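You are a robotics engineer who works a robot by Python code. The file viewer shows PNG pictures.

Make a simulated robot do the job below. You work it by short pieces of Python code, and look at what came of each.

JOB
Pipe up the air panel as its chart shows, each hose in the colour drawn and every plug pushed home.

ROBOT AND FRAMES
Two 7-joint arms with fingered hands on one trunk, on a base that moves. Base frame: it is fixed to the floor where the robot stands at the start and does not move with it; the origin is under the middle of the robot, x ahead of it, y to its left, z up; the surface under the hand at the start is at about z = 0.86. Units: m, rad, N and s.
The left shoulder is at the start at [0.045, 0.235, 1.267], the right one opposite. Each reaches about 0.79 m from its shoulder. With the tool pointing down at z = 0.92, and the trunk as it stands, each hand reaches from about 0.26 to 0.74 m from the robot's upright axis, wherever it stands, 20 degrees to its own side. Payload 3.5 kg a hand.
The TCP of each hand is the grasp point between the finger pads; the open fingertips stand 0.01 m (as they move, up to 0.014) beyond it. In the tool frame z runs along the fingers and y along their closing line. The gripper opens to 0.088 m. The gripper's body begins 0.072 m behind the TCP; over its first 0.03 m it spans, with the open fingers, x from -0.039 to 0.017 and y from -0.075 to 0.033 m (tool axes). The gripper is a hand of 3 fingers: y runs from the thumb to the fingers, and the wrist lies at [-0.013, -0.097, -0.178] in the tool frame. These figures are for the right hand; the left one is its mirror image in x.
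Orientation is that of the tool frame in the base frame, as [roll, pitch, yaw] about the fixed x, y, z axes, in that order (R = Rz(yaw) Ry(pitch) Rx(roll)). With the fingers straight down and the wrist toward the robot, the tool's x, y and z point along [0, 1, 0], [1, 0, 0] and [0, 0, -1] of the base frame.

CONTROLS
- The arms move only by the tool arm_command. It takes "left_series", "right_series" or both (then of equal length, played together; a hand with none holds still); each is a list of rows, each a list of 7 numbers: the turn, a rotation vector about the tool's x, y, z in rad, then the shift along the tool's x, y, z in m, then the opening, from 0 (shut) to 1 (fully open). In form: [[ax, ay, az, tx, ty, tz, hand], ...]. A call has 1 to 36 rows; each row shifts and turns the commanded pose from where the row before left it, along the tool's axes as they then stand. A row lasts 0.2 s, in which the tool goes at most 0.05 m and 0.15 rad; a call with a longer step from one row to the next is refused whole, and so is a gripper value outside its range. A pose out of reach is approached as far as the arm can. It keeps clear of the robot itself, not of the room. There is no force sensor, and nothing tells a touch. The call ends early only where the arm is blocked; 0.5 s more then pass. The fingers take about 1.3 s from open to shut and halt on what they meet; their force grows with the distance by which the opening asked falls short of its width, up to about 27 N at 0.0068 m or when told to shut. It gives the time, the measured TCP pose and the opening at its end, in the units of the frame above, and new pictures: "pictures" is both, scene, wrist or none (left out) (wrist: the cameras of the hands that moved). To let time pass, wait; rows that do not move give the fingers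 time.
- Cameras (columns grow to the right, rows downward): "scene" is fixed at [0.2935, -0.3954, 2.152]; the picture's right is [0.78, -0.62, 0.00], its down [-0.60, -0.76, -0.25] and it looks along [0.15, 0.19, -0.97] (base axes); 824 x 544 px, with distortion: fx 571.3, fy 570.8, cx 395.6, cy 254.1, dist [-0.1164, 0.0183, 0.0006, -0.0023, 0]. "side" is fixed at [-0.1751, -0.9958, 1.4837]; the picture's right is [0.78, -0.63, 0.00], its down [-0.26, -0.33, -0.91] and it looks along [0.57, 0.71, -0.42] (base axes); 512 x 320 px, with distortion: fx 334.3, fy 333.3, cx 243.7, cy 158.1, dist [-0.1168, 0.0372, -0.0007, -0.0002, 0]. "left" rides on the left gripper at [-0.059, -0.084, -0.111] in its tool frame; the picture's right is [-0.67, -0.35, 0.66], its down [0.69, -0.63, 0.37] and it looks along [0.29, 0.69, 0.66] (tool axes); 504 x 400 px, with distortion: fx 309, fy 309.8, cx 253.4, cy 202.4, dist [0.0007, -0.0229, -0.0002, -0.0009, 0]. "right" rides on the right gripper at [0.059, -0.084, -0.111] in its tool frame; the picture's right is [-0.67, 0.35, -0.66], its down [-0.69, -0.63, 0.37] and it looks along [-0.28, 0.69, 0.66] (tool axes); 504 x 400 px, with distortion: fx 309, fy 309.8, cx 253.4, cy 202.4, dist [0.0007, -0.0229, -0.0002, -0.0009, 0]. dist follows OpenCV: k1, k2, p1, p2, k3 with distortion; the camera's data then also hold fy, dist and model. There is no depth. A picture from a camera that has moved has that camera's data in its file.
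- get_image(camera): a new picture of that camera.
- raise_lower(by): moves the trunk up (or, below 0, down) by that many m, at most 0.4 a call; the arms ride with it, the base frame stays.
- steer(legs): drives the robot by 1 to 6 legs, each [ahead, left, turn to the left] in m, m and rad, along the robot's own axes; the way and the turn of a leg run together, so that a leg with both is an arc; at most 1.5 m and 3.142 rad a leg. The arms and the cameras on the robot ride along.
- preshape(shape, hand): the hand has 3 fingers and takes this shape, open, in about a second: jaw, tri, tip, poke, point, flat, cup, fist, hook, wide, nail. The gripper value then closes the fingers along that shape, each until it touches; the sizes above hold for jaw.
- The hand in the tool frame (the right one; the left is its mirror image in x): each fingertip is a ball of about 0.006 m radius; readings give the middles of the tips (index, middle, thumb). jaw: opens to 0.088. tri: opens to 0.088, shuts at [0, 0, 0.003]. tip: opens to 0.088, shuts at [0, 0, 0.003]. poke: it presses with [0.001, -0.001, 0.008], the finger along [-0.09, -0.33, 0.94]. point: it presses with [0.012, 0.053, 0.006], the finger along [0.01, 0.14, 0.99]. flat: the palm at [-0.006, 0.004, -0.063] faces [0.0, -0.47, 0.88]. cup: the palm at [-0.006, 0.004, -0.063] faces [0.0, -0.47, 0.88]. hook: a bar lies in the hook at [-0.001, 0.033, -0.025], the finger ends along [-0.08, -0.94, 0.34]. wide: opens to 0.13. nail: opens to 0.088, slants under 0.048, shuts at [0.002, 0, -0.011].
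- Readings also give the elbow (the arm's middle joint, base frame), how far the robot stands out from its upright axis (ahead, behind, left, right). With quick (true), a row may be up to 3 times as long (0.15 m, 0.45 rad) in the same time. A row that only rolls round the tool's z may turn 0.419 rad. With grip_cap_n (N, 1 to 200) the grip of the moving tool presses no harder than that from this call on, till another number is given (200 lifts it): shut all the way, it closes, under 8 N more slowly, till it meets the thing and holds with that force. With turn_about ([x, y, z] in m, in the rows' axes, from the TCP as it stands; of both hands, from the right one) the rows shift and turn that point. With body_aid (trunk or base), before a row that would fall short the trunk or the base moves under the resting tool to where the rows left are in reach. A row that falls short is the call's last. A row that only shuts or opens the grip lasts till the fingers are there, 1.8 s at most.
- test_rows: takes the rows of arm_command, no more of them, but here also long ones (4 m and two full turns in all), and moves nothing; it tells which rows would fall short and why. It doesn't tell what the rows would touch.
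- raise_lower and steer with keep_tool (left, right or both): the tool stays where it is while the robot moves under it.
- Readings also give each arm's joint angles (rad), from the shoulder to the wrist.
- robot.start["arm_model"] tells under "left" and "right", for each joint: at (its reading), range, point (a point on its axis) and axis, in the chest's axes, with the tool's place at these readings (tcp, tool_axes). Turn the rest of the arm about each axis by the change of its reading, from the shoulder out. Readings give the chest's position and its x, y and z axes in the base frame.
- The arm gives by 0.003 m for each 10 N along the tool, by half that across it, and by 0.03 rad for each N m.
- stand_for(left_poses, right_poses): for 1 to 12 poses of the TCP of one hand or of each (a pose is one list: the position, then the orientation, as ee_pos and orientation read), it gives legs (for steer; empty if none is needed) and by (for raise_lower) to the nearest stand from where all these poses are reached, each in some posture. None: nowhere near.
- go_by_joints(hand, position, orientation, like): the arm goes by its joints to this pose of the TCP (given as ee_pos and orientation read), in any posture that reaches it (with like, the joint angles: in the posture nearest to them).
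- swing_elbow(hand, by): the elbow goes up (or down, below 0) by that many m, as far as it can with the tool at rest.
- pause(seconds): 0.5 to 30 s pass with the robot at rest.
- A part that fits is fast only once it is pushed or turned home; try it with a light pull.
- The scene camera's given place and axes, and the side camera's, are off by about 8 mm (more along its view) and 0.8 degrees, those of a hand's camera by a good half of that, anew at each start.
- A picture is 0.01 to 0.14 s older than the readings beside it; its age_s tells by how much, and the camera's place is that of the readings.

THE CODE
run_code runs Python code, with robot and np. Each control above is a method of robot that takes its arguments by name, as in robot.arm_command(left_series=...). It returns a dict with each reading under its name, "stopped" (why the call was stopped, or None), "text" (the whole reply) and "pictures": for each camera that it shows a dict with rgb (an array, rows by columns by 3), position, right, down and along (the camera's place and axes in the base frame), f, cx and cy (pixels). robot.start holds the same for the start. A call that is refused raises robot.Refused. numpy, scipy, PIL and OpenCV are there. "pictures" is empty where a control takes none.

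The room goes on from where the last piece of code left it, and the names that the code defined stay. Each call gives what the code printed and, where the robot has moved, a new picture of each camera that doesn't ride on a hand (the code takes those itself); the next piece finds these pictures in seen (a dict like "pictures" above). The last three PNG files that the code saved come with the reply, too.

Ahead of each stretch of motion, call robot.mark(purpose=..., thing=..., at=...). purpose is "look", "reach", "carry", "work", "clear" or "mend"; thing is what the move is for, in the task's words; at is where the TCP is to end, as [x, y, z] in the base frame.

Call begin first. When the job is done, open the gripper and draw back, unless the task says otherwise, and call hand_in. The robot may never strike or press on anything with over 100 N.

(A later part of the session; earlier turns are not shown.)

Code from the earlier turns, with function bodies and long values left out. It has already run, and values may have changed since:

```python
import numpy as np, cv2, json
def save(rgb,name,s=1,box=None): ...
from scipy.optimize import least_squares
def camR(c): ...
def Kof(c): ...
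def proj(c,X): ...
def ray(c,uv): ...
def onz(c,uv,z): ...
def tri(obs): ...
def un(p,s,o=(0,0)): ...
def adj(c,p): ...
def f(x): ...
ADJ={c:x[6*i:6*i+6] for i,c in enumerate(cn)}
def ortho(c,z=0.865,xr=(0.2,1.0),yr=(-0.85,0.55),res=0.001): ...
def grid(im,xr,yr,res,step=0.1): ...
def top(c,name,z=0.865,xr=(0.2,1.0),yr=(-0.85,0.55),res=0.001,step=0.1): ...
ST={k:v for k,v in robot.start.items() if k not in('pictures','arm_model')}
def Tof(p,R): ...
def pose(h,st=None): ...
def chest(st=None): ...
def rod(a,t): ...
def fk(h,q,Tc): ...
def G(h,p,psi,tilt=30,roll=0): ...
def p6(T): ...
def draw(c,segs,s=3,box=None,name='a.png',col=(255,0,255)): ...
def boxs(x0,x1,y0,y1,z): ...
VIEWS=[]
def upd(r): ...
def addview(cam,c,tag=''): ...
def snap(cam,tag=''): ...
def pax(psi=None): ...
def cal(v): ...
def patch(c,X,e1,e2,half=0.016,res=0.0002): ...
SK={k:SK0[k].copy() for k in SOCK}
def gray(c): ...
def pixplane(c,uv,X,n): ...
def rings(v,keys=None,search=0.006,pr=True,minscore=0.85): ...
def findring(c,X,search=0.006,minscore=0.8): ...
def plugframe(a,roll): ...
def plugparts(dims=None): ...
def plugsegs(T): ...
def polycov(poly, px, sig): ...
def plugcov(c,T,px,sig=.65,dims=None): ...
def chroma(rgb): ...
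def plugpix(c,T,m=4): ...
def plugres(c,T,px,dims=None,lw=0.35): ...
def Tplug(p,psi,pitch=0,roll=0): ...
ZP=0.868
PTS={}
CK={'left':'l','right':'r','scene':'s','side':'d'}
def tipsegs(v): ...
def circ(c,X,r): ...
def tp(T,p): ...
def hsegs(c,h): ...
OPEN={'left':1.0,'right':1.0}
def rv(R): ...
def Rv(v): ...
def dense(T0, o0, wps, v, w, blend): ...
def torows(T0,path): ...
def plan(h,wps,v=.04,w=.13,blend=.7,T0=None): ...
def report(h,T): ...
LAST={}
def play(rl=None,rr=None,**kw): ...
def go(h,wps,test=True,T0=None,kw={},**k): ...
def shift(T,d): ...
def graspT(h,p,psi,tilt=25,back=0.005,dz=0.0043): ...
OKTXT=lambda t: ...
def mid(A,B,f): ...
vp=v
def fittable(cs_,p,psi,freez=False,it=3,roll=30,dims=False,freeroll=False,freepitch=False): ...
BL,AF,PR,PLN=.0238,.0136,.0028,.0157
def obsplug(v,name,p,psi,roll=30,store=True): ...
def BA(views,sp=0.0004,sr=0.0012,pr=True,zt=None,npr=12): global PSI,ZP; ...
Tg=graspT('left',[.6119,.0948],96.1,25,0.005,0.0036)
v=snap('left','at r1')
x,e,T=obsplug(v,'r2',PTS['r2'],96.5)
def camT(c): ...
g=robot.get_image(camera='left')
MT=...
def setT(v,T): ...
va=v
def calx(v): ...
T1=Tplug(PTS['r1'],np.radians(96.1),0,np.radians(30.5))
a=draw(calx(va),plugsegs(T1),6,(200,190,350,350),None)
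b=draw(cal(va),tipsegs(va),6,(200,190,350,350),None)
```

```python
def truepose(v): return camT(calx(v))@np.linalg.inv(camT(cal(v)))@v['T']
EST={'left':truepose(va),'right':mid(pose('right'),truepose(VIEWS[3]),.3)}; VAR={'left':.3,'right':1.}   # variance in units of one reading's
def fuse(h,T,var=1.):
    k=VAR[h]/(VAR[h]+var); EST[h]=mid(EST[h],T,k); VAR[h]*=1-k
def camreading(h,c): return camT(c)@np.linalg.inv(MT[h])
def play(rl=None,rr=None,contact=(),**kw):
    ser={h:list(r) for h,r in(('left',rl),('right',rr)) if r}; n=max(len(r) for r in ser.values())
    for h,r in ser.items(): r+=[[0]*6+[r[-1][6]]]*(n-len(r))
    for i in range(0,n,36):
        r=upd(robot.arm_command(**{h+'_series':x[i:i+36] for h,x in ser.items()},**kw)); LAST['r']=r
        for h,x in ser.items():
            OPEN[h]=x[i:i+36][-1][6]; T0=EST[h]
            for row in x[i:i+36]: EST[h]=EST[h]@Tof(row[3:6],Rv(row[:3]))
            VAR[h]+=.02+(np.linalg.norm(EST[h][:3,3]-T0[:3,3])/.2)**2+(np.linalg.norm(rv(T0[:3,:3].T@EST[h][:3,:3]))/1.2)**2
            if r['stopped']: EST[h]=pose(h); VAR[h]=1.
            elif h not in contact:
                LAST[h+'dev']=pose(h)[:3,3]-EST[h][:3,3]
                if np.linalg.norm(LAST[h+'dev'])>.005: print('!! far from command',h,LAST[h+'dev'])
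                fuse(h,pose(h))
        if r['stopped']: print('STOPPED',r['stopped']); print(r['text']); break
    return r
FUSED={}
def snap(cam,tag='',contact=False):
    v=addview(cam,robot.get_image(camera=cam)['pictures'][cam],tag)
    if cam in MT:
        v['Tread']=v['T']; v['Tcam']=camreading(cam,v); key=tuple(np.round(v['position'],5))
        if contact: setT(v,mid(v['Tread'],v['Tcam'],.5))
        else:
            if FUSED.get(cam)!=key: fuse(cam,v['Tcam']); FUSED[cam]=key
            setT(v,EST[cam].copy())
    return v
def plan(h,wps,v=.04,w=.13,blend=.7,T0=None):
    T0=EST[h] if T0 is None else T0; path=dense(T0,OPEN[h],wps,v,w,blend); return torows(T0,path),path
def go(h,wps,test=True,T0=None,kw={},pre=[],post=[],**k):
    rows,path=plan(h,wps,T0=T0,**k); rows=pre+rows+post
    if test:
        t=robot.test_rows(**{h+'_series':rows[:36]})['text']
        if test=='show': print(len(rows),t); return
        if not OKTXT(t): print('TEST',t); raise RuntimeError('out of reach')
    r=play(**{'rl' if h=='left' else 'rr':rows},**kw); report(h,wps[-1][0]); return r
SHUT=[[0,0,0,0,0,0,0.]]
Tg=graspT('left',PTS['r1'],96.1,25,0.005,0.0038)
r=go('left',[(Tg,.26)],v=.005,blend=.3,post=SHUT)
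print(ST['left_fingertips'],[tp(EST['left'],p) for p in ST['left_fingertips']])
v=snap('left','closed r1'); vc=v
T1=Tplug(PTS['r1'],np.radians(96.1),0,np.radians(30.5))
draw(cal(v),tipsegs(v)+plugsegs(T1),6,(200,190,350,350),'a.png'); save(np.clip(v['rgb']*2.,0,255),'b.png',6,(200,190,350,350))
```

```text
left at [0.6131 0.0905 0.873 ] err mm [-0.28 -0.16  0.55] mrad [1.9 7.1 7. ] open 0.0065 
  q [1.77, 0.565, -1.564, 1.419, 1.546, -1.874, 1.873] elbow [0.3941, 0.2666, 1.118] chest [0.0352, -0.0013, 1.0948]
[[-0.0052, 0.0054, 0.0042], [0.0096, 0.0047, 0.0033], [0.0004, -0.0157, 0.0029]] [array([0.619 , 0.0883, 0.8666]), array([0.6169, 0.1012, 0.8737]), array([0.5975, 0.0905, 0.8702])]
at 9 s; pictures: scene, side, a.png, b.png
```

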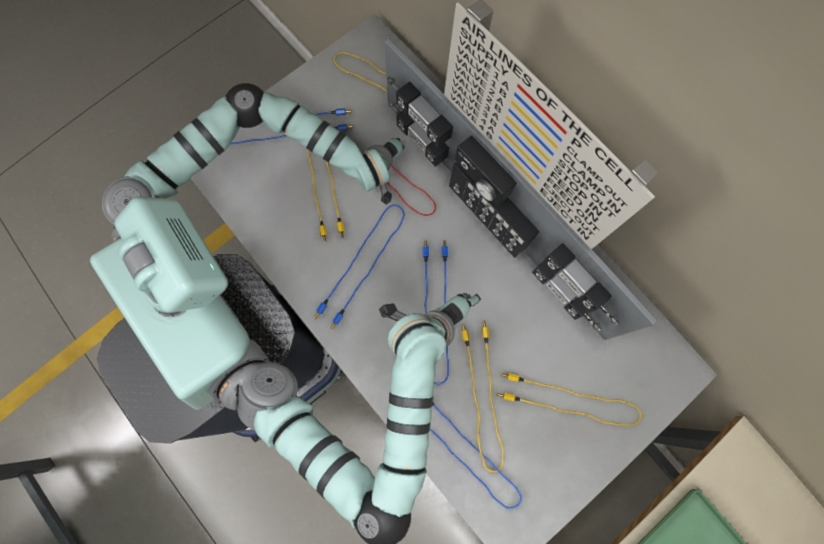

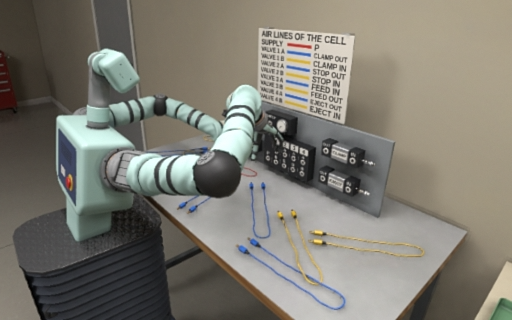

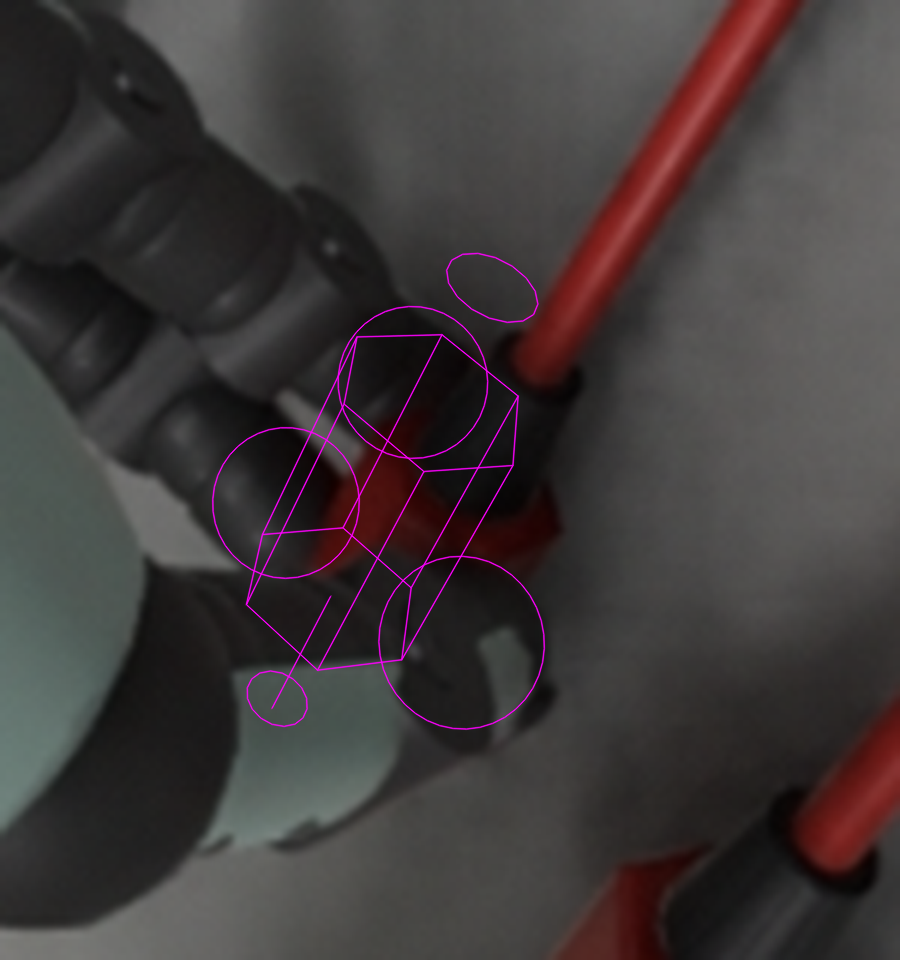

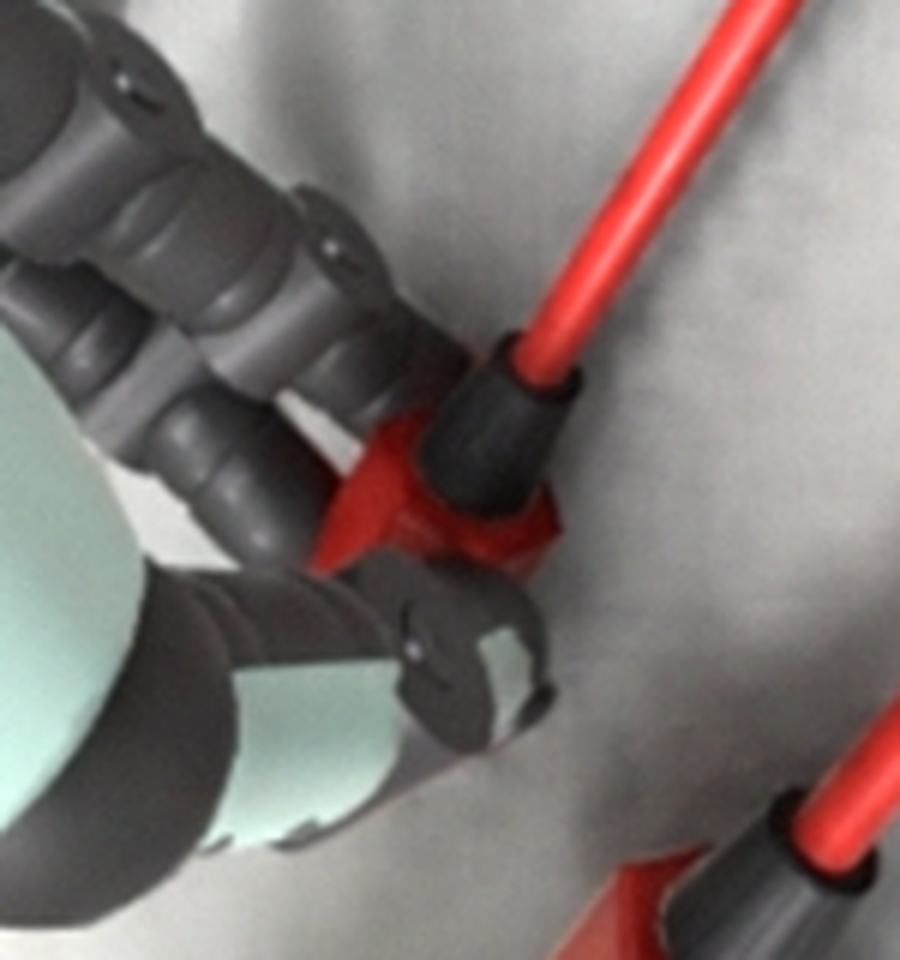

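```python
def polymask(polys,s,o,shape=(400,504)):
    m=np.zeros(shape,np.uint8)
    for p in polys: cv2.fillPoly(m,[np.round(np.array([un(q,s,o) for q in p])).astype(np.int32)],1)
    return m>0
def fit6(cs_,T0,it=3,prior=None,lw=.35,m=3):
    T=T0.copy()
    D=lambda y:Tof(y[:3]*1e-3,Rv(np.radians(y[3:]*[5,2,2])))
    for i in range(it):
        pxs=[plugpix(c,T,m+2 if i==0 else m) for c in cs_]
        def f(y):
            Tn=T@D(y-1); r=[plugres(c,Tn,px,lw=lw) for c,px in zip(cs_,pxs) if len(px)>20]
            if prior: r.append(prior(Tn))
            return np.concatenate(r)
        s=least_squares(f,np.ones(6),diff_step=.03,loss='soft_l1',max_nfev=25); T=T@D(s.x-1)
    return T,s.fun.std(),np.sqrt(np.diag(np.linalg.pinv(s.jac.T@s.jac)))*[1,1,1,5,2,2]*2
def desc(T):
    a=T[:3,0]; F=plugframe(a,0); ro=np.degrees(np.arctan2(T[:3,1]@F[:,2],T[:3,1]@F[:,1]))
    return 'c %s yaw %.1f pitch %.1f roll %.1f tip %s'%(np.round(T[:3,3],4),np.degrees(np.arctan2(a[1],a[0])),np.degrees(np.arcsin(a[2])),ro%60,np.round(tp(T,[BL/2+PLN,0,0]),4))
c=cal(vc); c['occ']=polymask([[(100,560),(320,575),(380,548),(470,558),(520,580),(560,650),(560,900),(100,900)]],6,(200,190))
res=[]
for dp in(0,-15):
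  for ro in(15,30,45):
    T0=Tplug(PTS['r1']+[-.005,0,.001],np.radians(97),np.radians(dp),np.radians(ro))
    T,e,sd=fit6([c],T0,lw=.1); res.append((e,T)); print('%.3f'%e,desc(T),sd)
T=min(res,key=lambda t:t[0])[1]
c2=dict(c); c2['rgb']=np.clip(c['rgb']*2.,0,255); draw(c2,plugsegs(T),10,(235,230,315,320),'a.png')
print('tips in plug frame',[np.round(tp(np.linalg.inv(T)@EST['left'],p)*1e3,1) for p in ST['left_fingertips']])
save(seen['scene']['rgb'],'b.png',8,(340,110,440,220))
```

```text
0.426 c [0.6062 0.0979 0.8681] yaw 103.4 pitch 9.1 roll 8.7 tip [0.5999 0.1244 0.8724] [0.361  0.6878 0.3089 1.2949 0.8139 1.395 ]
0.425 c [0.6063 0.098  0.8679] yaw 103.2 pitch 8.9 roll 8.9 tip [0.6001 0.1245 0.8722] [0.4334 0.7916 0.3672 1.2883 0.8418 1.4102]
0.430 c [0.606  0.0976 0.8682] yaw 103.4 pitch 9.0 roll 8.6 tip [0.5997 0.1241 0.8726] [0.3633 0.689  0.3097 1.2908 0.7944 1.3721]
0.415 c [0.6031 0.0935 0.8713] yaw 104.8 pitch 8.9 roll 7.3 tip [0.5962 0.1198 0.8755] [0.1785 0.24   0.1244 1.2155 0.6491 1.082 ]
0.542 c [0.62   0.1249 0.8533] yaw -156.2 pitch 30.9 roll 52.7 tip [0.5983 0.1154 0.8675] [3.6843 2.0506 0.5485 2.2253 0.8474 1.4361]
0.452 c [0.6077 0.1005 0.8664] yaw 103.5 pitch 9.8 roll 9.5 tip [0.6014 0.1269 0.8711] [0.284  0.5152 0.2312 1.3644 0.8186 1.425 ]
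tips in plug frame [array([-9.9, -8.2, 11.5]), array([ 4. , -4.1, 14.6]), array([-1.9,  1.8, -6.2])]
at 9 s; pictures: a.png, b.png
```

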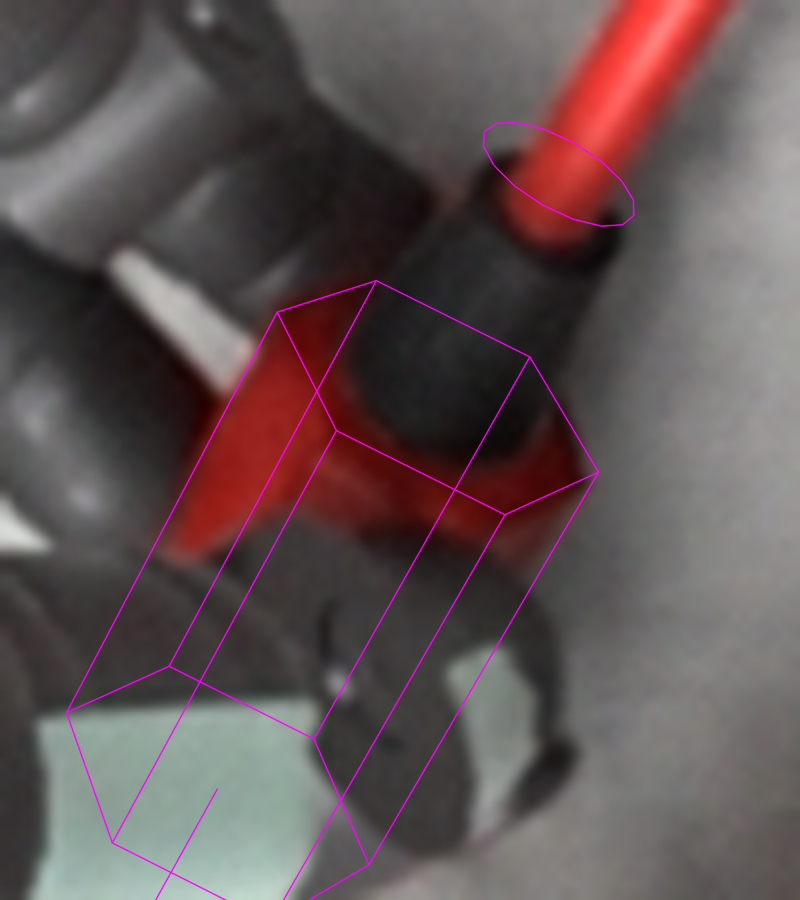

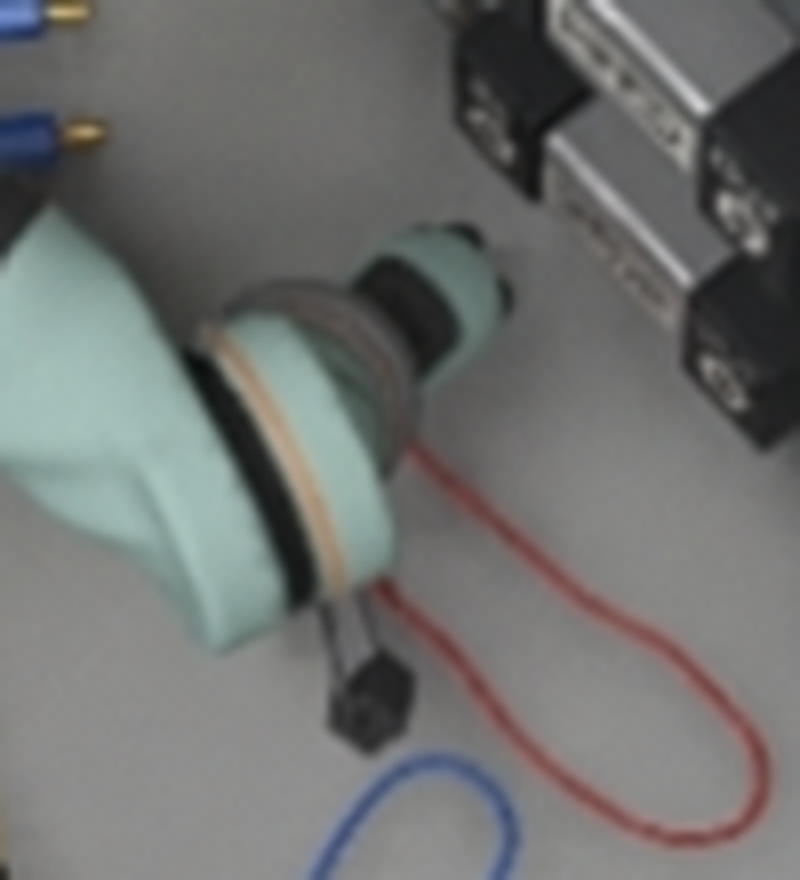

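```python
DIM=np.array([23.8,13.6,2.8,15.7,11.5,5.3,3.3,0.9,2.1,1.2])  # BL AF PR PLN boot r0 r1 chamfer hoseR pin round
_t6=np.arange(6)*np.pi/3; _H=np.c_[np.cos(_t6),np.sin(_t6)]/np.sqrt(3); _t=np.arange(20)*np.pi/10; _C=np.c_[np.cos(_t),np.sin(_t)]
def parts2(d):
    bl,af,pr,pl,bt,r0,r1,ch,hr,rd=d*1e-3
    hx=lambda x,a:np.c_[np.full(6,x),_H*a]; rg=lambda x,r:np.c_[np.full(20,x),_C*r]
    return dict(hex=[hx(-bl/2,af-2*ch),hx(-bl/2+ch,af),hx(bl/2-ch,af),hx(bl/2,af-2*ch)],pin=np.vstack([rg(bl/2,pr),rg(bl/2+pl-rd,pr),rg(bl/2+pl,pr-rd)]),
      boot=np.vstack([rg(-bl/2,r0),rg(-bl/2-bt,r1)]),hose=np.vstack([rg(-bl/2-bt,hr),rg(-bl/2-bt-.012,hr)]))
def cov2(c,T,px,d,sig=.65):
    p=parts2(d); cam=(c['position']-T[:3,3])@T[:3,:3]; Hs=p['hex']
    allp=proj(c,tp(T,np.vstack(Hs+[p['pin'],p['boot'],p['hose']]))); h=allp[:24].reshape(4,6,2)
    body=polycov(allp[:24],px,sig); Z=np.zeros(len(px)); faces=[]
    for l in range(3):
        for i in range(6):
            j=(i+1)%6; nrm=np.cross(Hs[l][j]-Hs[l][i],Hs[l+1][i]-Hs[l][i])
            faces.append(polycov(np.array([h[l,i],h[l,j],h[l+1,j],h[l+1,i]]),px,sig) if (cam-Hs[l][i])@nrm>0 else Z)
    front=cam[0]>Hs[3][0,0]; back=cam[0]<Hs[0][0,0]
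    faces.append(polycov(h[3],px,sig) if front else polycov(h[0],px,sig) if back else Z)
    faces=np.array(faces)+1e-7; faces=faces/faces.sum(0)*body
    faces=np.vstack([faces[6:12]+.5*faces[:6]+.5*faces[12:18],faces[18]+.5*faces[:6].sum(0)+.5*faces[12:18].sum(0)])
    pc=polycov(allp[24:84],px,sig); bc=polycov(allp[84:124],px,sig); hc=polycov(allp[124:],px,sig)
    if cam[0]<p['boot'][-1,0]: bc=bc*(1-hc); rear=bc+hc
    else: hc=hc*(1-bc); rear=bc+hc
    if front: faces*=1-pc
    else: pc=pc*(1-body)
    if back: faces*=1-rear
    else: bc=bc*(1-body); hc=hc*(1-body)
    return np.vstack([faces,pc,bc,hc])
def pix2(c,T,m=3,d=None):
    p=parts2(DIM if d is None else d); H,Wd=c['rgb'].shape[:2]; mk=np.zeros((H,Wd),np.uint8)
    for pts in(np.vstack(p['hex']),p['pin'],p['boot']):
        cv2.fillConvexPoly(mk,cv2.convexHull(np.round(proj(c,tp(T,pts))).astype(np.int32)),1)
    mk=cv2.dilate(mk,cv2.getStructuringElement(2,(2*m+1,2*m+1)))
    if c.get('occ') is not None: mk[c['occ']]=0
    y,x=np.nonzero(mk); return np.c_[x,y].astype(float)
def feat(I,lw):
    ch=chroma(I); mx=I.max(1); return np.c_[ch*60/(mx[:,None]+25),np.log(I.mean(1)+15)*60*lw]
def res2(c,T,px,d=None,lw=.35):
    C=cov2(c,T,px,DIM if d is None else d); I=np.asarray(c['rgb'],float)[px[:,1].astype(int),px[:,0].astype(int)]
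    bg=np.clip(1-C.sum(0),0,1); z=(px-px.mean(0))/(px.std(0)+1e-6)
    A=np.c_[C.T,bg,bg*z[:,0],bg*z[:,1]]; Y=feat(I,lw)
    a=np.linalg.solve(A.T@A+1e-3*np.eye(A.shape[1]),A.T@Y); return ((A@a-Y)/4).ravel()
def plugsegs(T):
    p=parts2(DIM); Hs=p['hex']; cl_=lambda a:tp(T,np.vstack([a,a[:1]]))
    return [cl_(Hs[1]),cl_(Hs[2])]+[tp(T,np.array([Hs[1][i],Hs[2][i]])) for i in range(6)]+[cl_(p['pin'][20:40]),cl_(p['boot'][20:]),tp(T,np.array([[DIM[0]/2e3,0,0],[DIM[0]/2e3+DIM[3]/1e3,0,0]]))]
def fit6(cs_,T0,it=3,prior=None,lw=.35,m=3):
    T=T0.copy(); D=lambda y:Tof(y[:3]*1e-3,Rv(np.radians(y[3:]*[5,2,2])))
    for i in range(it):
        pxs=[pix2(c,T,m+2 if i==0 else m) for c in cs_]
        def f(y):
            Tn=T@D(y-1); r=[res2(c,Tn,px,lw=c.get('lw',lw))*c.get('wt',1) for c,px in zip(cs_,pxs) if len(px)>20]
            if prior: r.append(prior(Tn))
            return np.concatenate(r)
        s=least_squares(f,np.ones(6),diff_step=.03,loss='soft_l1',max_nfev=20); T=T@D(s.x-1)
    return T,s.fun.std(),np.round(np.sqrt(np.diag(np.linalg.pinv(s.jac.T@s.jac)))*[1,1,1,5,2,2]*2,2)
items=[(calx(vp),'r1'),(calx(vp),'r2'),(calx(va),'r2'),(calx(va),'r1'),(calx(VIEWS[2]),'r1'),(calx(VIEWS[2]),'r2')]
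items[3][0]['occ']=polymask([[(100,560),(200,608),(350,622),(410,600),(500,595),(600,650),(600,900),(100,900)]],6,(200,190))
x0=np.r_[DIM,np.array([[PTS[k][0]*1e3,PTS[k][1]*1e3] for c,k in items]).ravel(),96.2,96.2,6.1,6.1]
def mkT(x,i):
    j=int(items[i][1][1])-1; return Tplug(np.array([x[10+2*i]*1e-3,x[11+2*i]*1e-3,ZP]),np.radians(x[22+j]),0,np.radians(5*x[24+j]))
for it in range(2):
    pxs=[pix2(c,mkT(x0,i),3,x0[:10]) for i,(c,k) in enumerate(items)]
    s=least_squares(lambda y:np.concatenate([res2(c,mkT(x0+y-1,i),pxs[i],(x0+y-1)[:10]) for i,(c,k) in enumerate(items)]),np.ones(len(x0)),diff_step=.02,loss='soft_l1',max_nfev=12); x0=x0+s.x-1
    print(x0,s.fun.std())
DIM=x0[:10].copy(); BL,AF,PR,PLN,BT=DIM[:5]*1e-3
for i in(0,1,2,3): T,e,sd=fit6([items[i][0]],mkT(x0,i),it=2); print(i,desc(T),'%.2f'%e,sd)
draw(items[1][0],plugsegs(mkT(x0,0))+plugsegs(mkT(x0,1)),7,(280,220,420,385),'a.png')
```

```text
[ 24.9396  13.7647   2.8399  14.8172  11.0951   5.0013   3.5262   1.1248   2.2237   1.5059 612.7482  96.1713 568.8068  91.308  568.772   91.4439 612.7626
  96.3007 612.815   95.7363 568.8723  90.8485  96.3179  96.2851   6.2093   6.0729] 0.6232424906316751
[ 24.9129  13.7705   2.8479  14.8805  11.1052   5.0001   3.5389   1.1079   2.2313   1.5397 612.7499  96.1637 568.808   91.2973 568.7735  91.4348 612.761
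  96.2856 612.8166  95.7324 568.8741  90.8469  96.3151  96.2835   6.2135   6.0725] 0.6195988855724729
0 c [0.6127 0.0961 0.8687] yaw 96.3 pitch -0.0 roll 31.1 tip [0.6097 0.1233 0.8687] 0.55 [0.3  0.35 0.15 0.62 0.14 0.27]
1 c [0.5687 0.0909 0.869 ] yaw 96.2 pitch -0.2 roll 29.8 tip [0.5657 0.1181 0.8689] 0.64 [0.22 0.18 0.16 0.39 0.14 0.15]
2 c [0.5685 0.09   0.8696] yaw 96.0 pitch -0.5 roll 30.7 tip [0.5656 0.1172 0.8694] 0.67 [0.21 0.13 0.09 0.33 0.09 0.12]
3 c [0.6135 0.0977 0.8678] yaw 97.1 pitch 0.9 roll 30.1 tip [0.6102 0.1249 0.8682] 0.57 [0.35 0.39 0.09 0.48 0.12 0.2 ]
at 9 s; pictures: a.png
```

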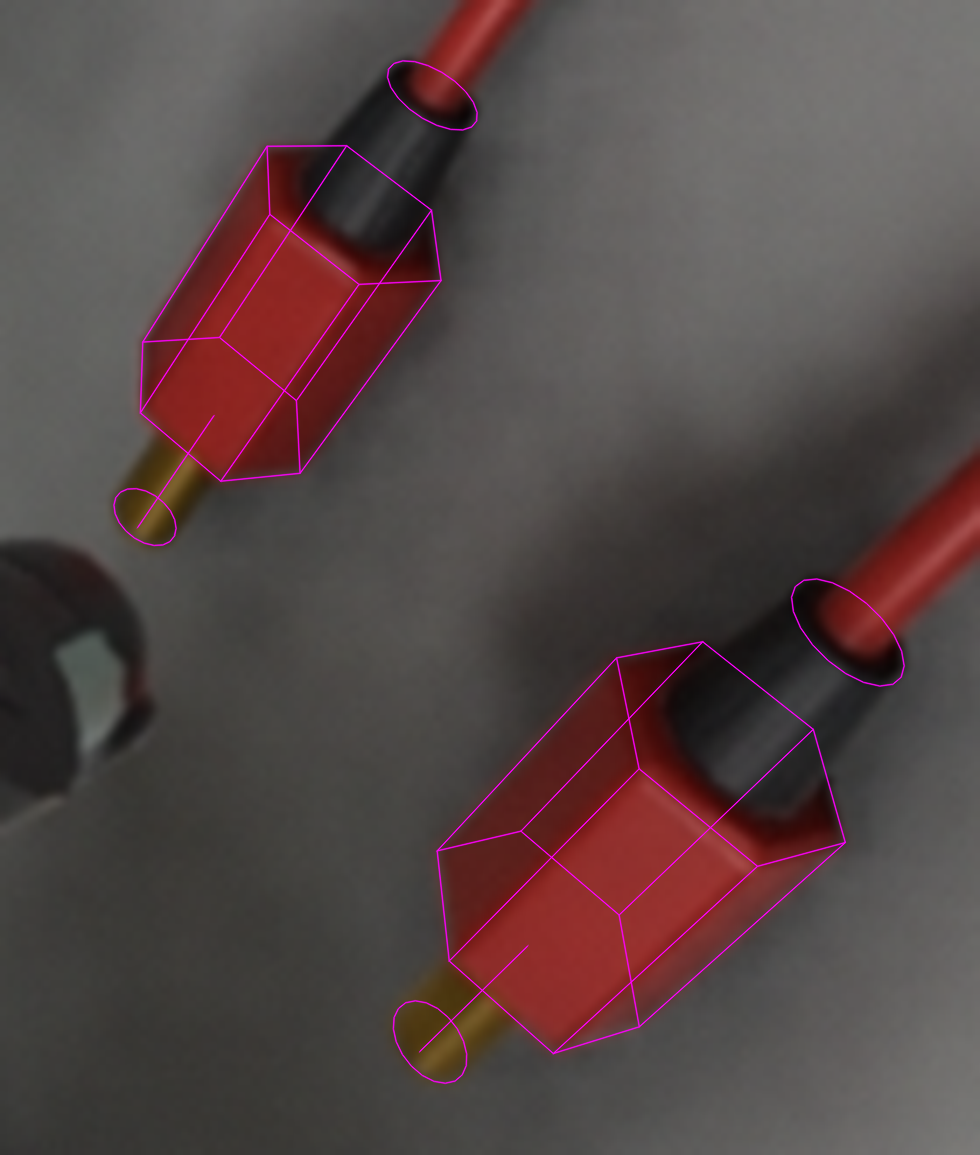

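```python
c=cal(vc); c['occ']=polymask([[(100,560),(320,575),(380,548),(470,558),(520,580),(560,650),(560,900),(100,900)],[(100,560),(320,575),(345,470),(410,405),(490,345),(380,250),(100,250)]],6,(200,190))
res=[]
for dp in(0,9):
  for lw in(.1,.35):
    T0=Tplug(np.array([.6065,.098,.869]),np.radians(103),np.radians(dp),np.radians(9))
    T,e,sd=fit6([c],T0,lw=lw); res.append((e,T)); print('%.3f'%e,desc(T),sd)
c2=dict(c); c2['rgb']=np.clip(c['rgb']*2.,0,255); draw(c2,plugsegs(T),10,(235,230,315,320),'a.png')
print('tips in plug frame',[np.round(tp(np.linalg.inv(Tof(T[:3,3],plugframe(T[:3,0],0)))@EST['left'],p)*1e3,1) for p in ST['left_fingertips']])
```

```text
0.466 c [0.6077 0.0977 0.8665] yaw 94.8 pitch 0.7 roll 10.3 tip [0.6055 0.1249 0.8669] [0.4  0.28 0.22 1.36 0.55 0.74]
0.618 c [0.6076 0.0975 0.8668] yaw 95.0 pitch 1.1 roll 10.7 tip [0.6052 0.1247 0.8673] [0.4  0.27 0.21 1.23 0.52 0.69]
0.464 c [0.6083 0.0986 0.8658] yaw 94.8 pitch 0.7 roll 11.5 tip [0.606  0.1258 0.8662] [0.56 0.41 0.3  1.41 0.58 0.77]
0.619 c [0.6079 0.0982 0.8663] yaw 95.4 pitch 1.4 roll 11.0 tip [0.6053 0.1254 0.867 ] [0.52 0.42 0.32 1.27 0.51 0.66]
tips in plug frame [array([-11.2, -10. ,   0.6]), array([ 2. , -9.1,  7.4]), array([-6.9, 11.2,  4.1])]
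at 9 s; pictures: a.png
```

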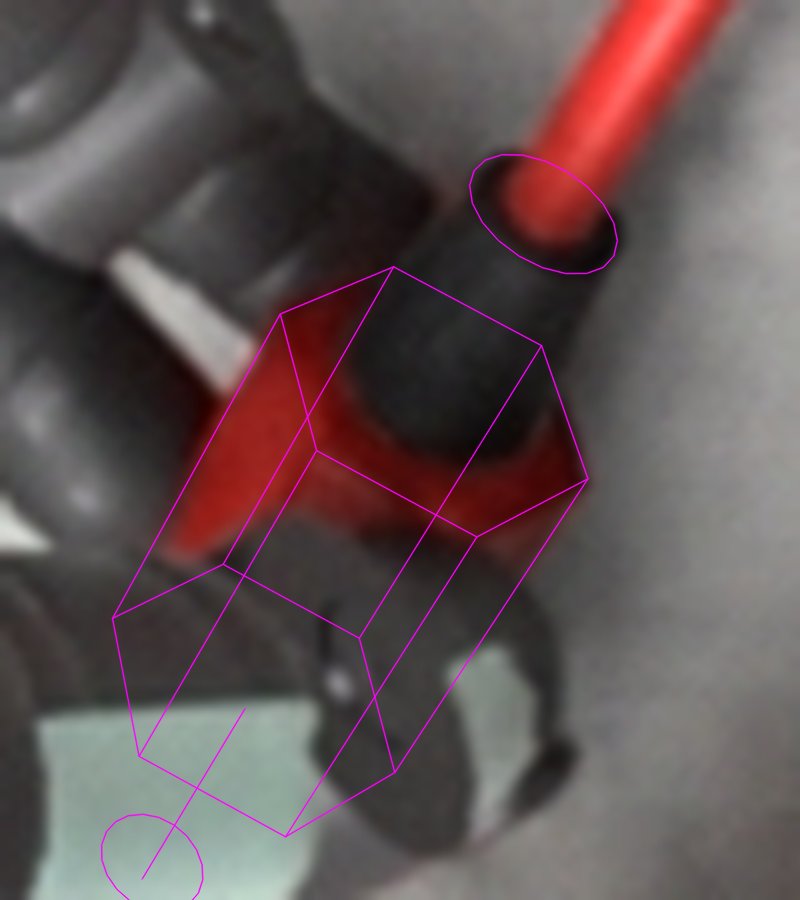

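```python
INH={}
Tpl=Tplug(np.array([.6069,.0962,.868]),np.radians(95),np.radians(.8),np.radians(10.5))
INH['left']=np.linalg.inv(EST['left'])@Tpl
def insT(h,sock,gap,roll=0,inh=None,X=None):
    # tool pose with the pin tip `gap` before the socket's face (negative: inside)
    M=INH[h] if inh is None else inh; n,u,w=pax(); a=M[:3,0]
    y=np.array([0,1.,0]); y=y-a*(a@y); y/=np.linalg.norm(y); yb=rod(n,np.radians(roll))@(u if h=='left' else -u)
    R=np.c_[n,yb,np.cross(n,yb)]@np.c_[a,y,np.cross(a,y)].T
    tip=tp(M,[BL/2+PLN,0,0]); return Tof((SK[sock] if X is None else X)-gap*n-R@tip,R)
Ti=insT('left','P',.012); print(Ti)
T0=EST['left']; A=shift(T0,[-.005,0,.045]); B=mid(A,Ti,.85); B[:3,3]=Ti[:3,3]+[-.025,.02,.008]
robot.mark(purpose='carry',thing='red hose plug to port P',at=list(Ti[:3,3]))
r=go('left',[(A,0,.6),(B,0),(Ti,0,.5)],v=.035)
print(ST['left_fingertips'])
v=snap('left','pre P'); w=snap('right','obs P'); rings(v); rings(w)
Tq=EST['left']@INH['left']
draw(cal(v),plugsegs(Tq),2,None,'l.png'); draw(cal(w),plugsegs(Tq),7,(0,0,150,110),'r.png')
```

```text
[[ 0.9107  0.0496  0.41    0.632 ]
 [ 0.0452 -0.9988  0.0204 -0.1095]
 [ 0.4105  0.     -0.9118  0.9277]
 [ 0.      0.      0.      1.    ]]
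left at [ 0.632  -0.1092  0.9285] err mm [0.04 0.28 0.82] mrad [ 1.3  4.1 -4. ] open 0.0 
  q [1.674, 0.379, -1.145, 1.103, 1.696, -1.037, -0.333] elbow [0.3958, 0.2204, 1.0791] chest [0.0356, -0.0017, 1.0948]
[[-0.0048, 0.0004, 0.0038], [0.0092, -0.0051, 0.0003], [-0.0008, -0.0019, -0.0014]]
left P d(mm) [ 0.02 -0.56 -0.01] sc 0.97 rms 0.080 ro 9.63 ri 5.69 sig 0.59
left 4B d(mm) [ 0.04 -1.45  0.37] sc 0.97 rms 0.054 ro 9.80 ri 5.54 sig 0.68
left CO d(mm) [ 0.04 -1.51  1.05] sc 0.95 rms 0.071 ro 9.76 ri 5.46 sig 0.66
left CI d(mm) [ 0.05 -1.61  1.16] sc 0.89 rms 0.102 ro 9.67 ri 5.38 sig 0.53
left EO d(mm) [ 0.05 -1.62  0.76] sc 0.93 rms 0.083 ro 9.74 ri 5.35 sig 0.65
left EI d(mm) [ 0.05 -1.63  0.97] sc 0.86 rms 0.105 ro 9.76 ri 5.48 sig 0.55
right 1A d(mm) [-0.02  0.86  0.96] sc 0.97 rms 0.070 ro 9.67 ri 5.73 sig 0.51
right 1B d(mm) [-0.02  0.86  0.88] sc 0.98 rms 0.056 ro 9.65 ri 5.65 sig 0.54
right 2A d(mm) [-0.02  0.81  0.97] sc 0.98 rms 0.060 ro 9.63 ri 5.60 sig 0.53
right 2B d(mm) [-0.02  0.83  0.88] sc 0.99 rms 0.053 ro 9.63 ri 5.65 sig 0.58
right 3A d(mm) [-0.02  0.78  0.91] sc 0.99 rms 0.050 ro 9.66 ri 5.62 sig 0.55
right 3B d(mm) [-0.02  0.81  0.89] sc 0.99 rms 0.052 ro 9.69 ri 5.55 sig 0.57
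right 4A d(mm) [-0.02  0.81  0.93] sc 0.99 rms 0.054 ro 9.67 ri 5.60 sig 0.57
right 4B d(mm) [-0.02  0.81  0.87] sc 0.98 rms 0.054 ro 9.69 ri 5.53 sig 0.58
right CO d(mm) [-0.02  0.67  0.96] sc 0.97 rms 0.072 ro 9.67 ri 5.63 sig 0.56
at 13 s; pictures: scene, side, l.png, r.png
```

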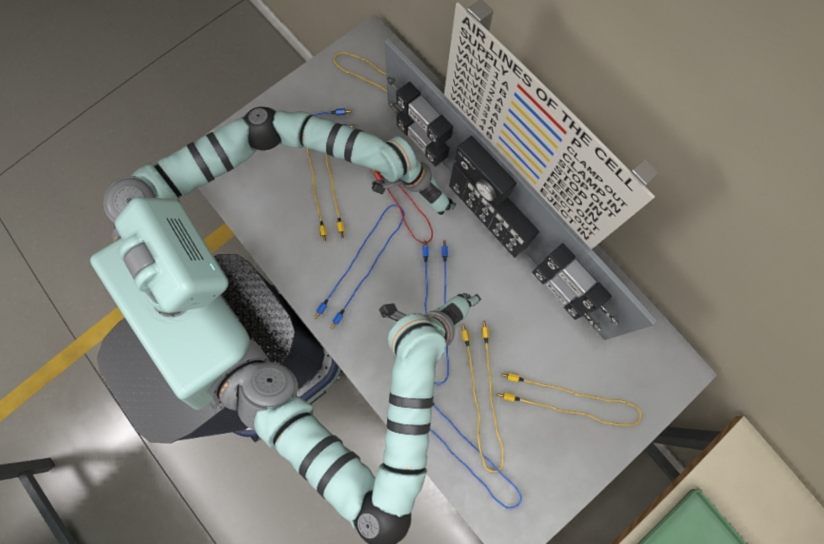

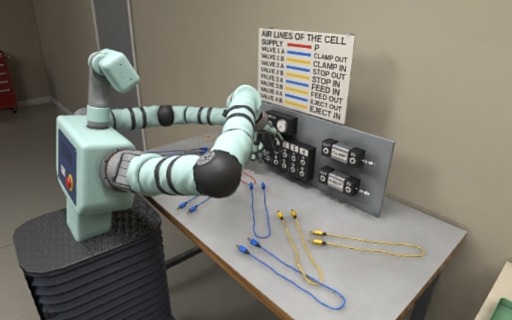

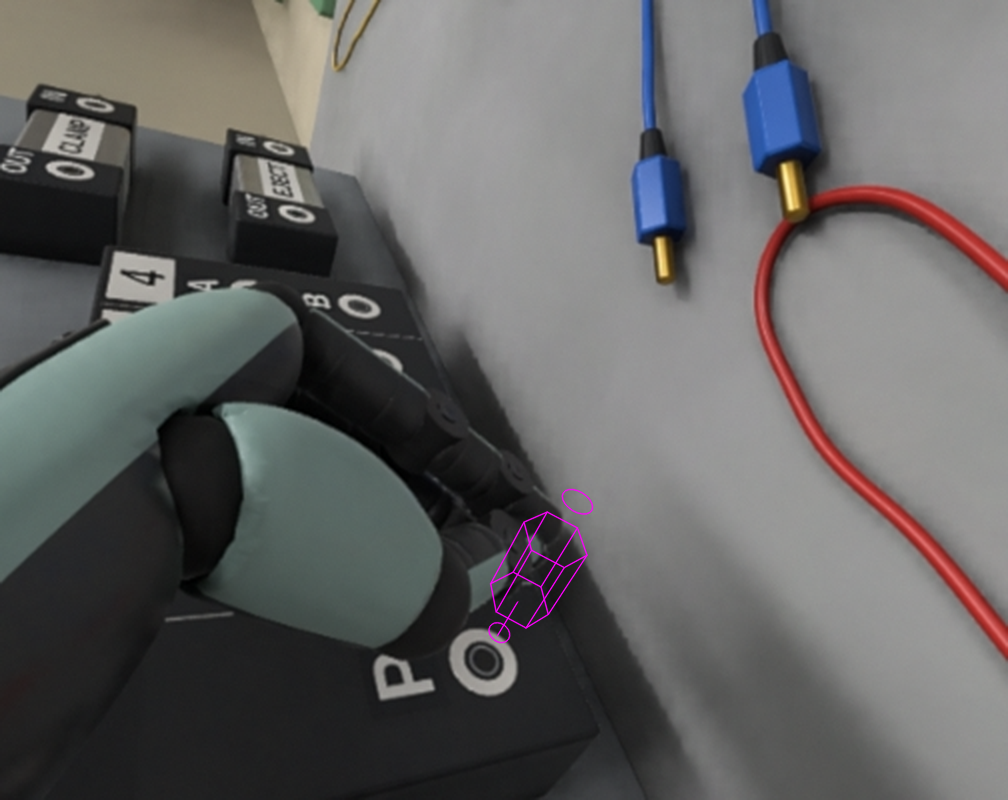

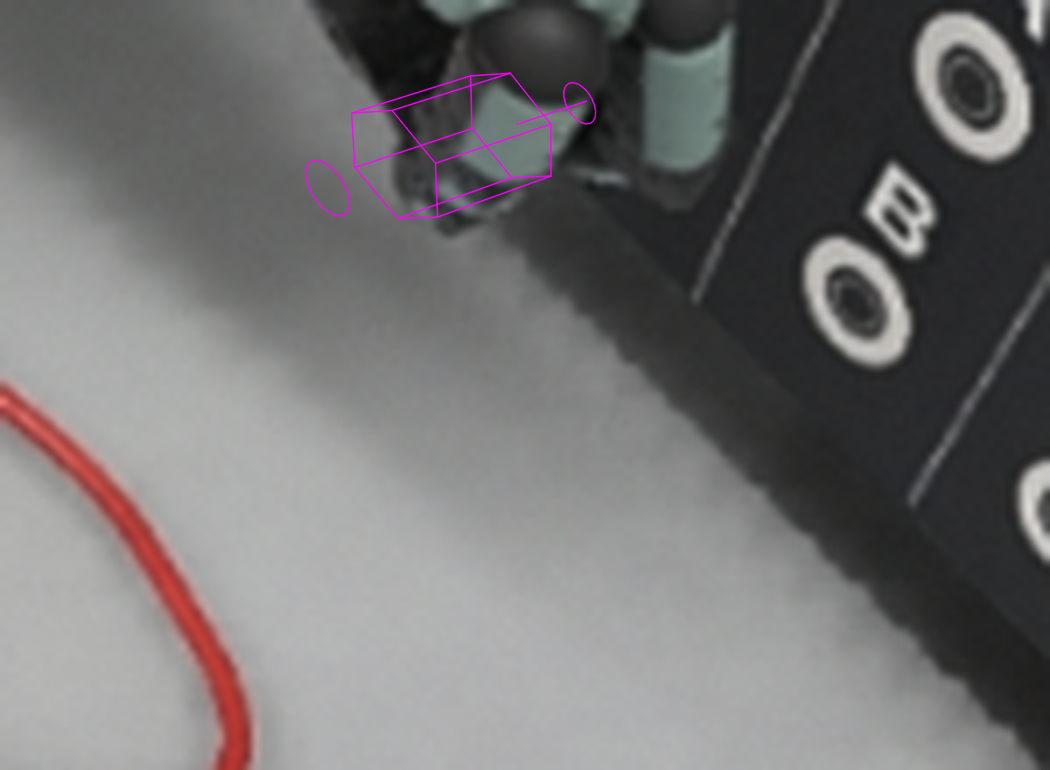

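```python
vP,wP=v,w
for k in('CI','EI','EO','CO'): pass
BA(VIEWS,sp=.0007,sr=.0015)
vs=snap('scene'); vd=snap('side')
save(vs['rgb'],'a.png',7,(330,130,470,270)); save(vd['rgb'],'b.png',9,(180,120,290,210)); save(w['rgb'],'c.png',2)
```

```text
l [ 0.5 -0.4  5.2  7.2  3.7  6. ] +- [0.5 0.5 0.8 2.3 1.3 1.7]
r [ 3.4  1.3  3.2 -2.1 -0.4 -5.2] +- [0.9 0.9 1.2 2.4 1.8 1.9]
s [ -2.7  -0.6   0.3   2.  -13.2   2. ] +- [3.8 3.7 2.6 2.8 2.9 2.6]
d [-0.3  2.   0.2  4.2  6.  -4.1] +- [4.2 4.2 3.4 3.1 3.1 3.5]
ZP 0.8689 +- 0.0009 psi 1.59 2B [ 0.6794 -0.1922  0.9232] [0.0008 0.0007 0.0009] rms 0.40537436733503
left start 0.04 0.08 [ 0.1  0.  -0.2  0.3  0.3 -0.2]
right start 0.04 0.11 [-0.   0.3 -0.4 -0.2 -0.3 -0.7]
left  0.02 0.04 [ 0.3 -0.8  0.9  0.6 -0.7  0.3]
right  0.03 0.12 [ 0.6 -0.8  0.1  0.9  0.3  0.7]
scene  0.37 1.09 None
side  0.17 0.51 None
left pre r1 0.03 0.04 [-0.1  0.   0.1 -0.1 -0.2 -0. ]
left at r1 0.03 0.04 [-0.2  0.6 -0.3 -0.4 -0.1  0.1]
left pre P 0.02 0.03 [ 0.1  0.3  0.1 -0.1  0.4  0.4]
right obs P 0.02 0.03 [-0.1  0.3  0.5 -0.6  0.1 -0. ]
at 13 s; pictures: a.png, b.png, c.png
```

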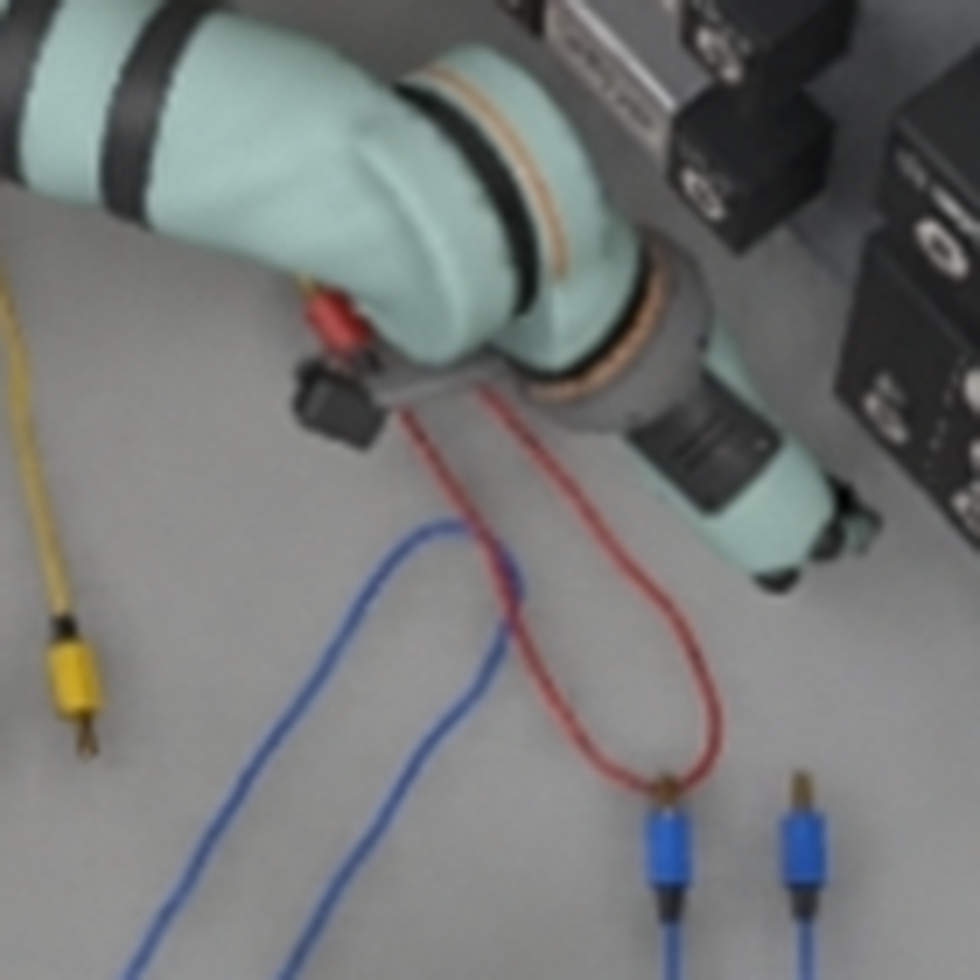

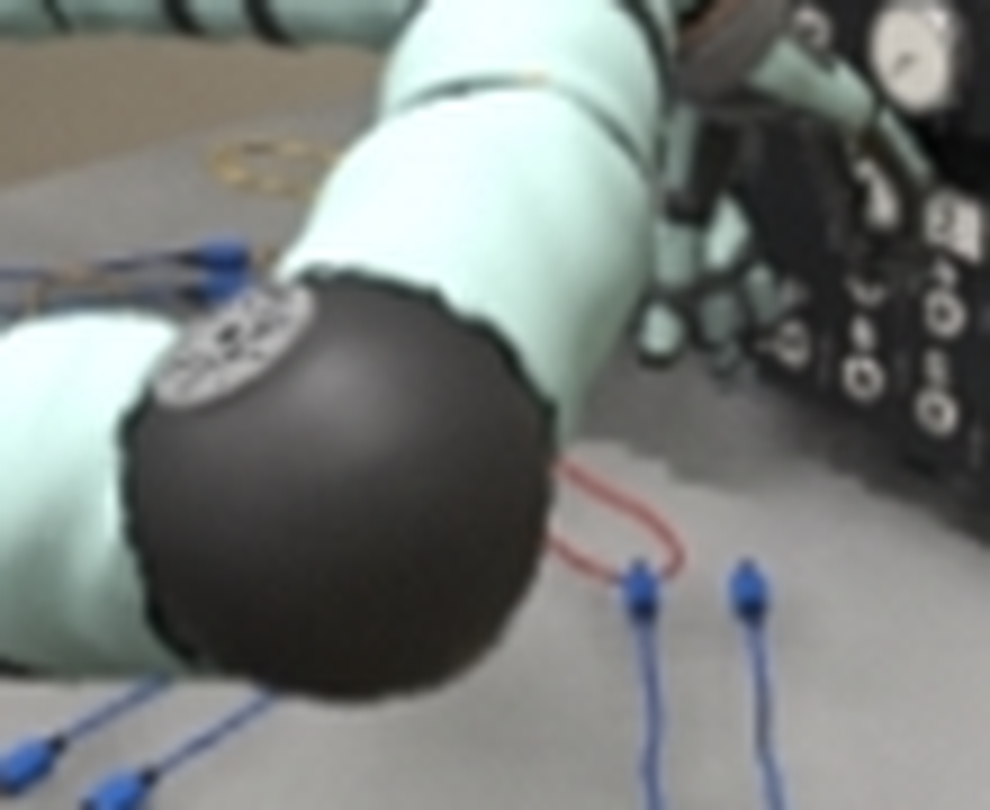

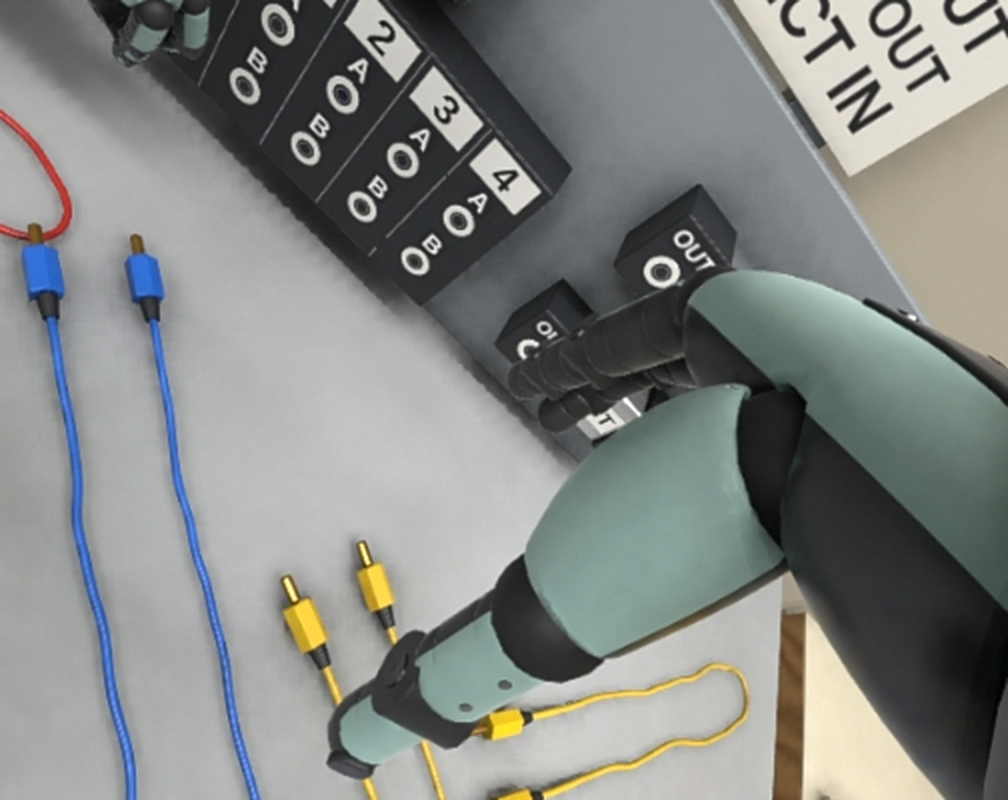

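```python
def toolcam(v):
    c=cal(v); C=np.linalg.inv(v['T'])@camT(c); c['position']=C[:3,3]; c['right'],c['down'],c['along']=C[:3,:3].T; return c
ex=np.array([1.,0,0])
for nm,vv,pts in(('closed',vc,[((128,85),-.0125),((335,248),-.0115),((413,650),-.007)]),('0.34',va,[((255,90),-.0115),((447,718),-.007)])):
    c=toolcam(vv)
    for p,xx in pts: print(nm,p,pixplane(c,un(p,6,(200,190)),np.array([xx,0,0]),ex)[0]*1e3)
    print(vv['tips']*1e3)
save(np.hstack([np.clip(q['rgb']*g,0,255)[130:350,130:320] for q,g in((va,2.2),(vc,2.2))]),'a.png',3.6)
save(np.clip(VIEWS[3]['rgb']*1.6,0,255),'b.png',4,(140,120,400,400))
x=onz(cal(vs),[un((335,320),7,(330,130)),un((303,282),7,(330,130)),un((485,390),7,(330,130)),un((540,462),7,(330,130))],ZP); print(x)
```

```text
closed (128, 85) [-12.5     15.2075 -29.8873]
closed (335, 248) [-11.5      8.2053 -10.2598]
closed (413, 650) [ -7.     -25.8795 -17.186 ]
[[ -5.2   5.4   4.2]
 [  9.6   4.7   3.3]
 [  0.4 -15.7   2.9]]
0.34 (255, 90) [-11.5     27.3213  -9.8443]
0.34 (447, 718) [ -7.     -30.6005 -16.9136]
[[ -5.4  20.9   3. ]
 [  8.2  21.4   2.8]
 [ -0.2 -21.3   2.5]]
[[ 0.5686  0.0557  0.8689]
 [ 0.5686  0.0737  0.8689]
 [ 0.593   0.0033  0.8689]
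 [ 0.5914 -0.0289  0.8689]]
at 13 s; pictures: a.png, b.png
```

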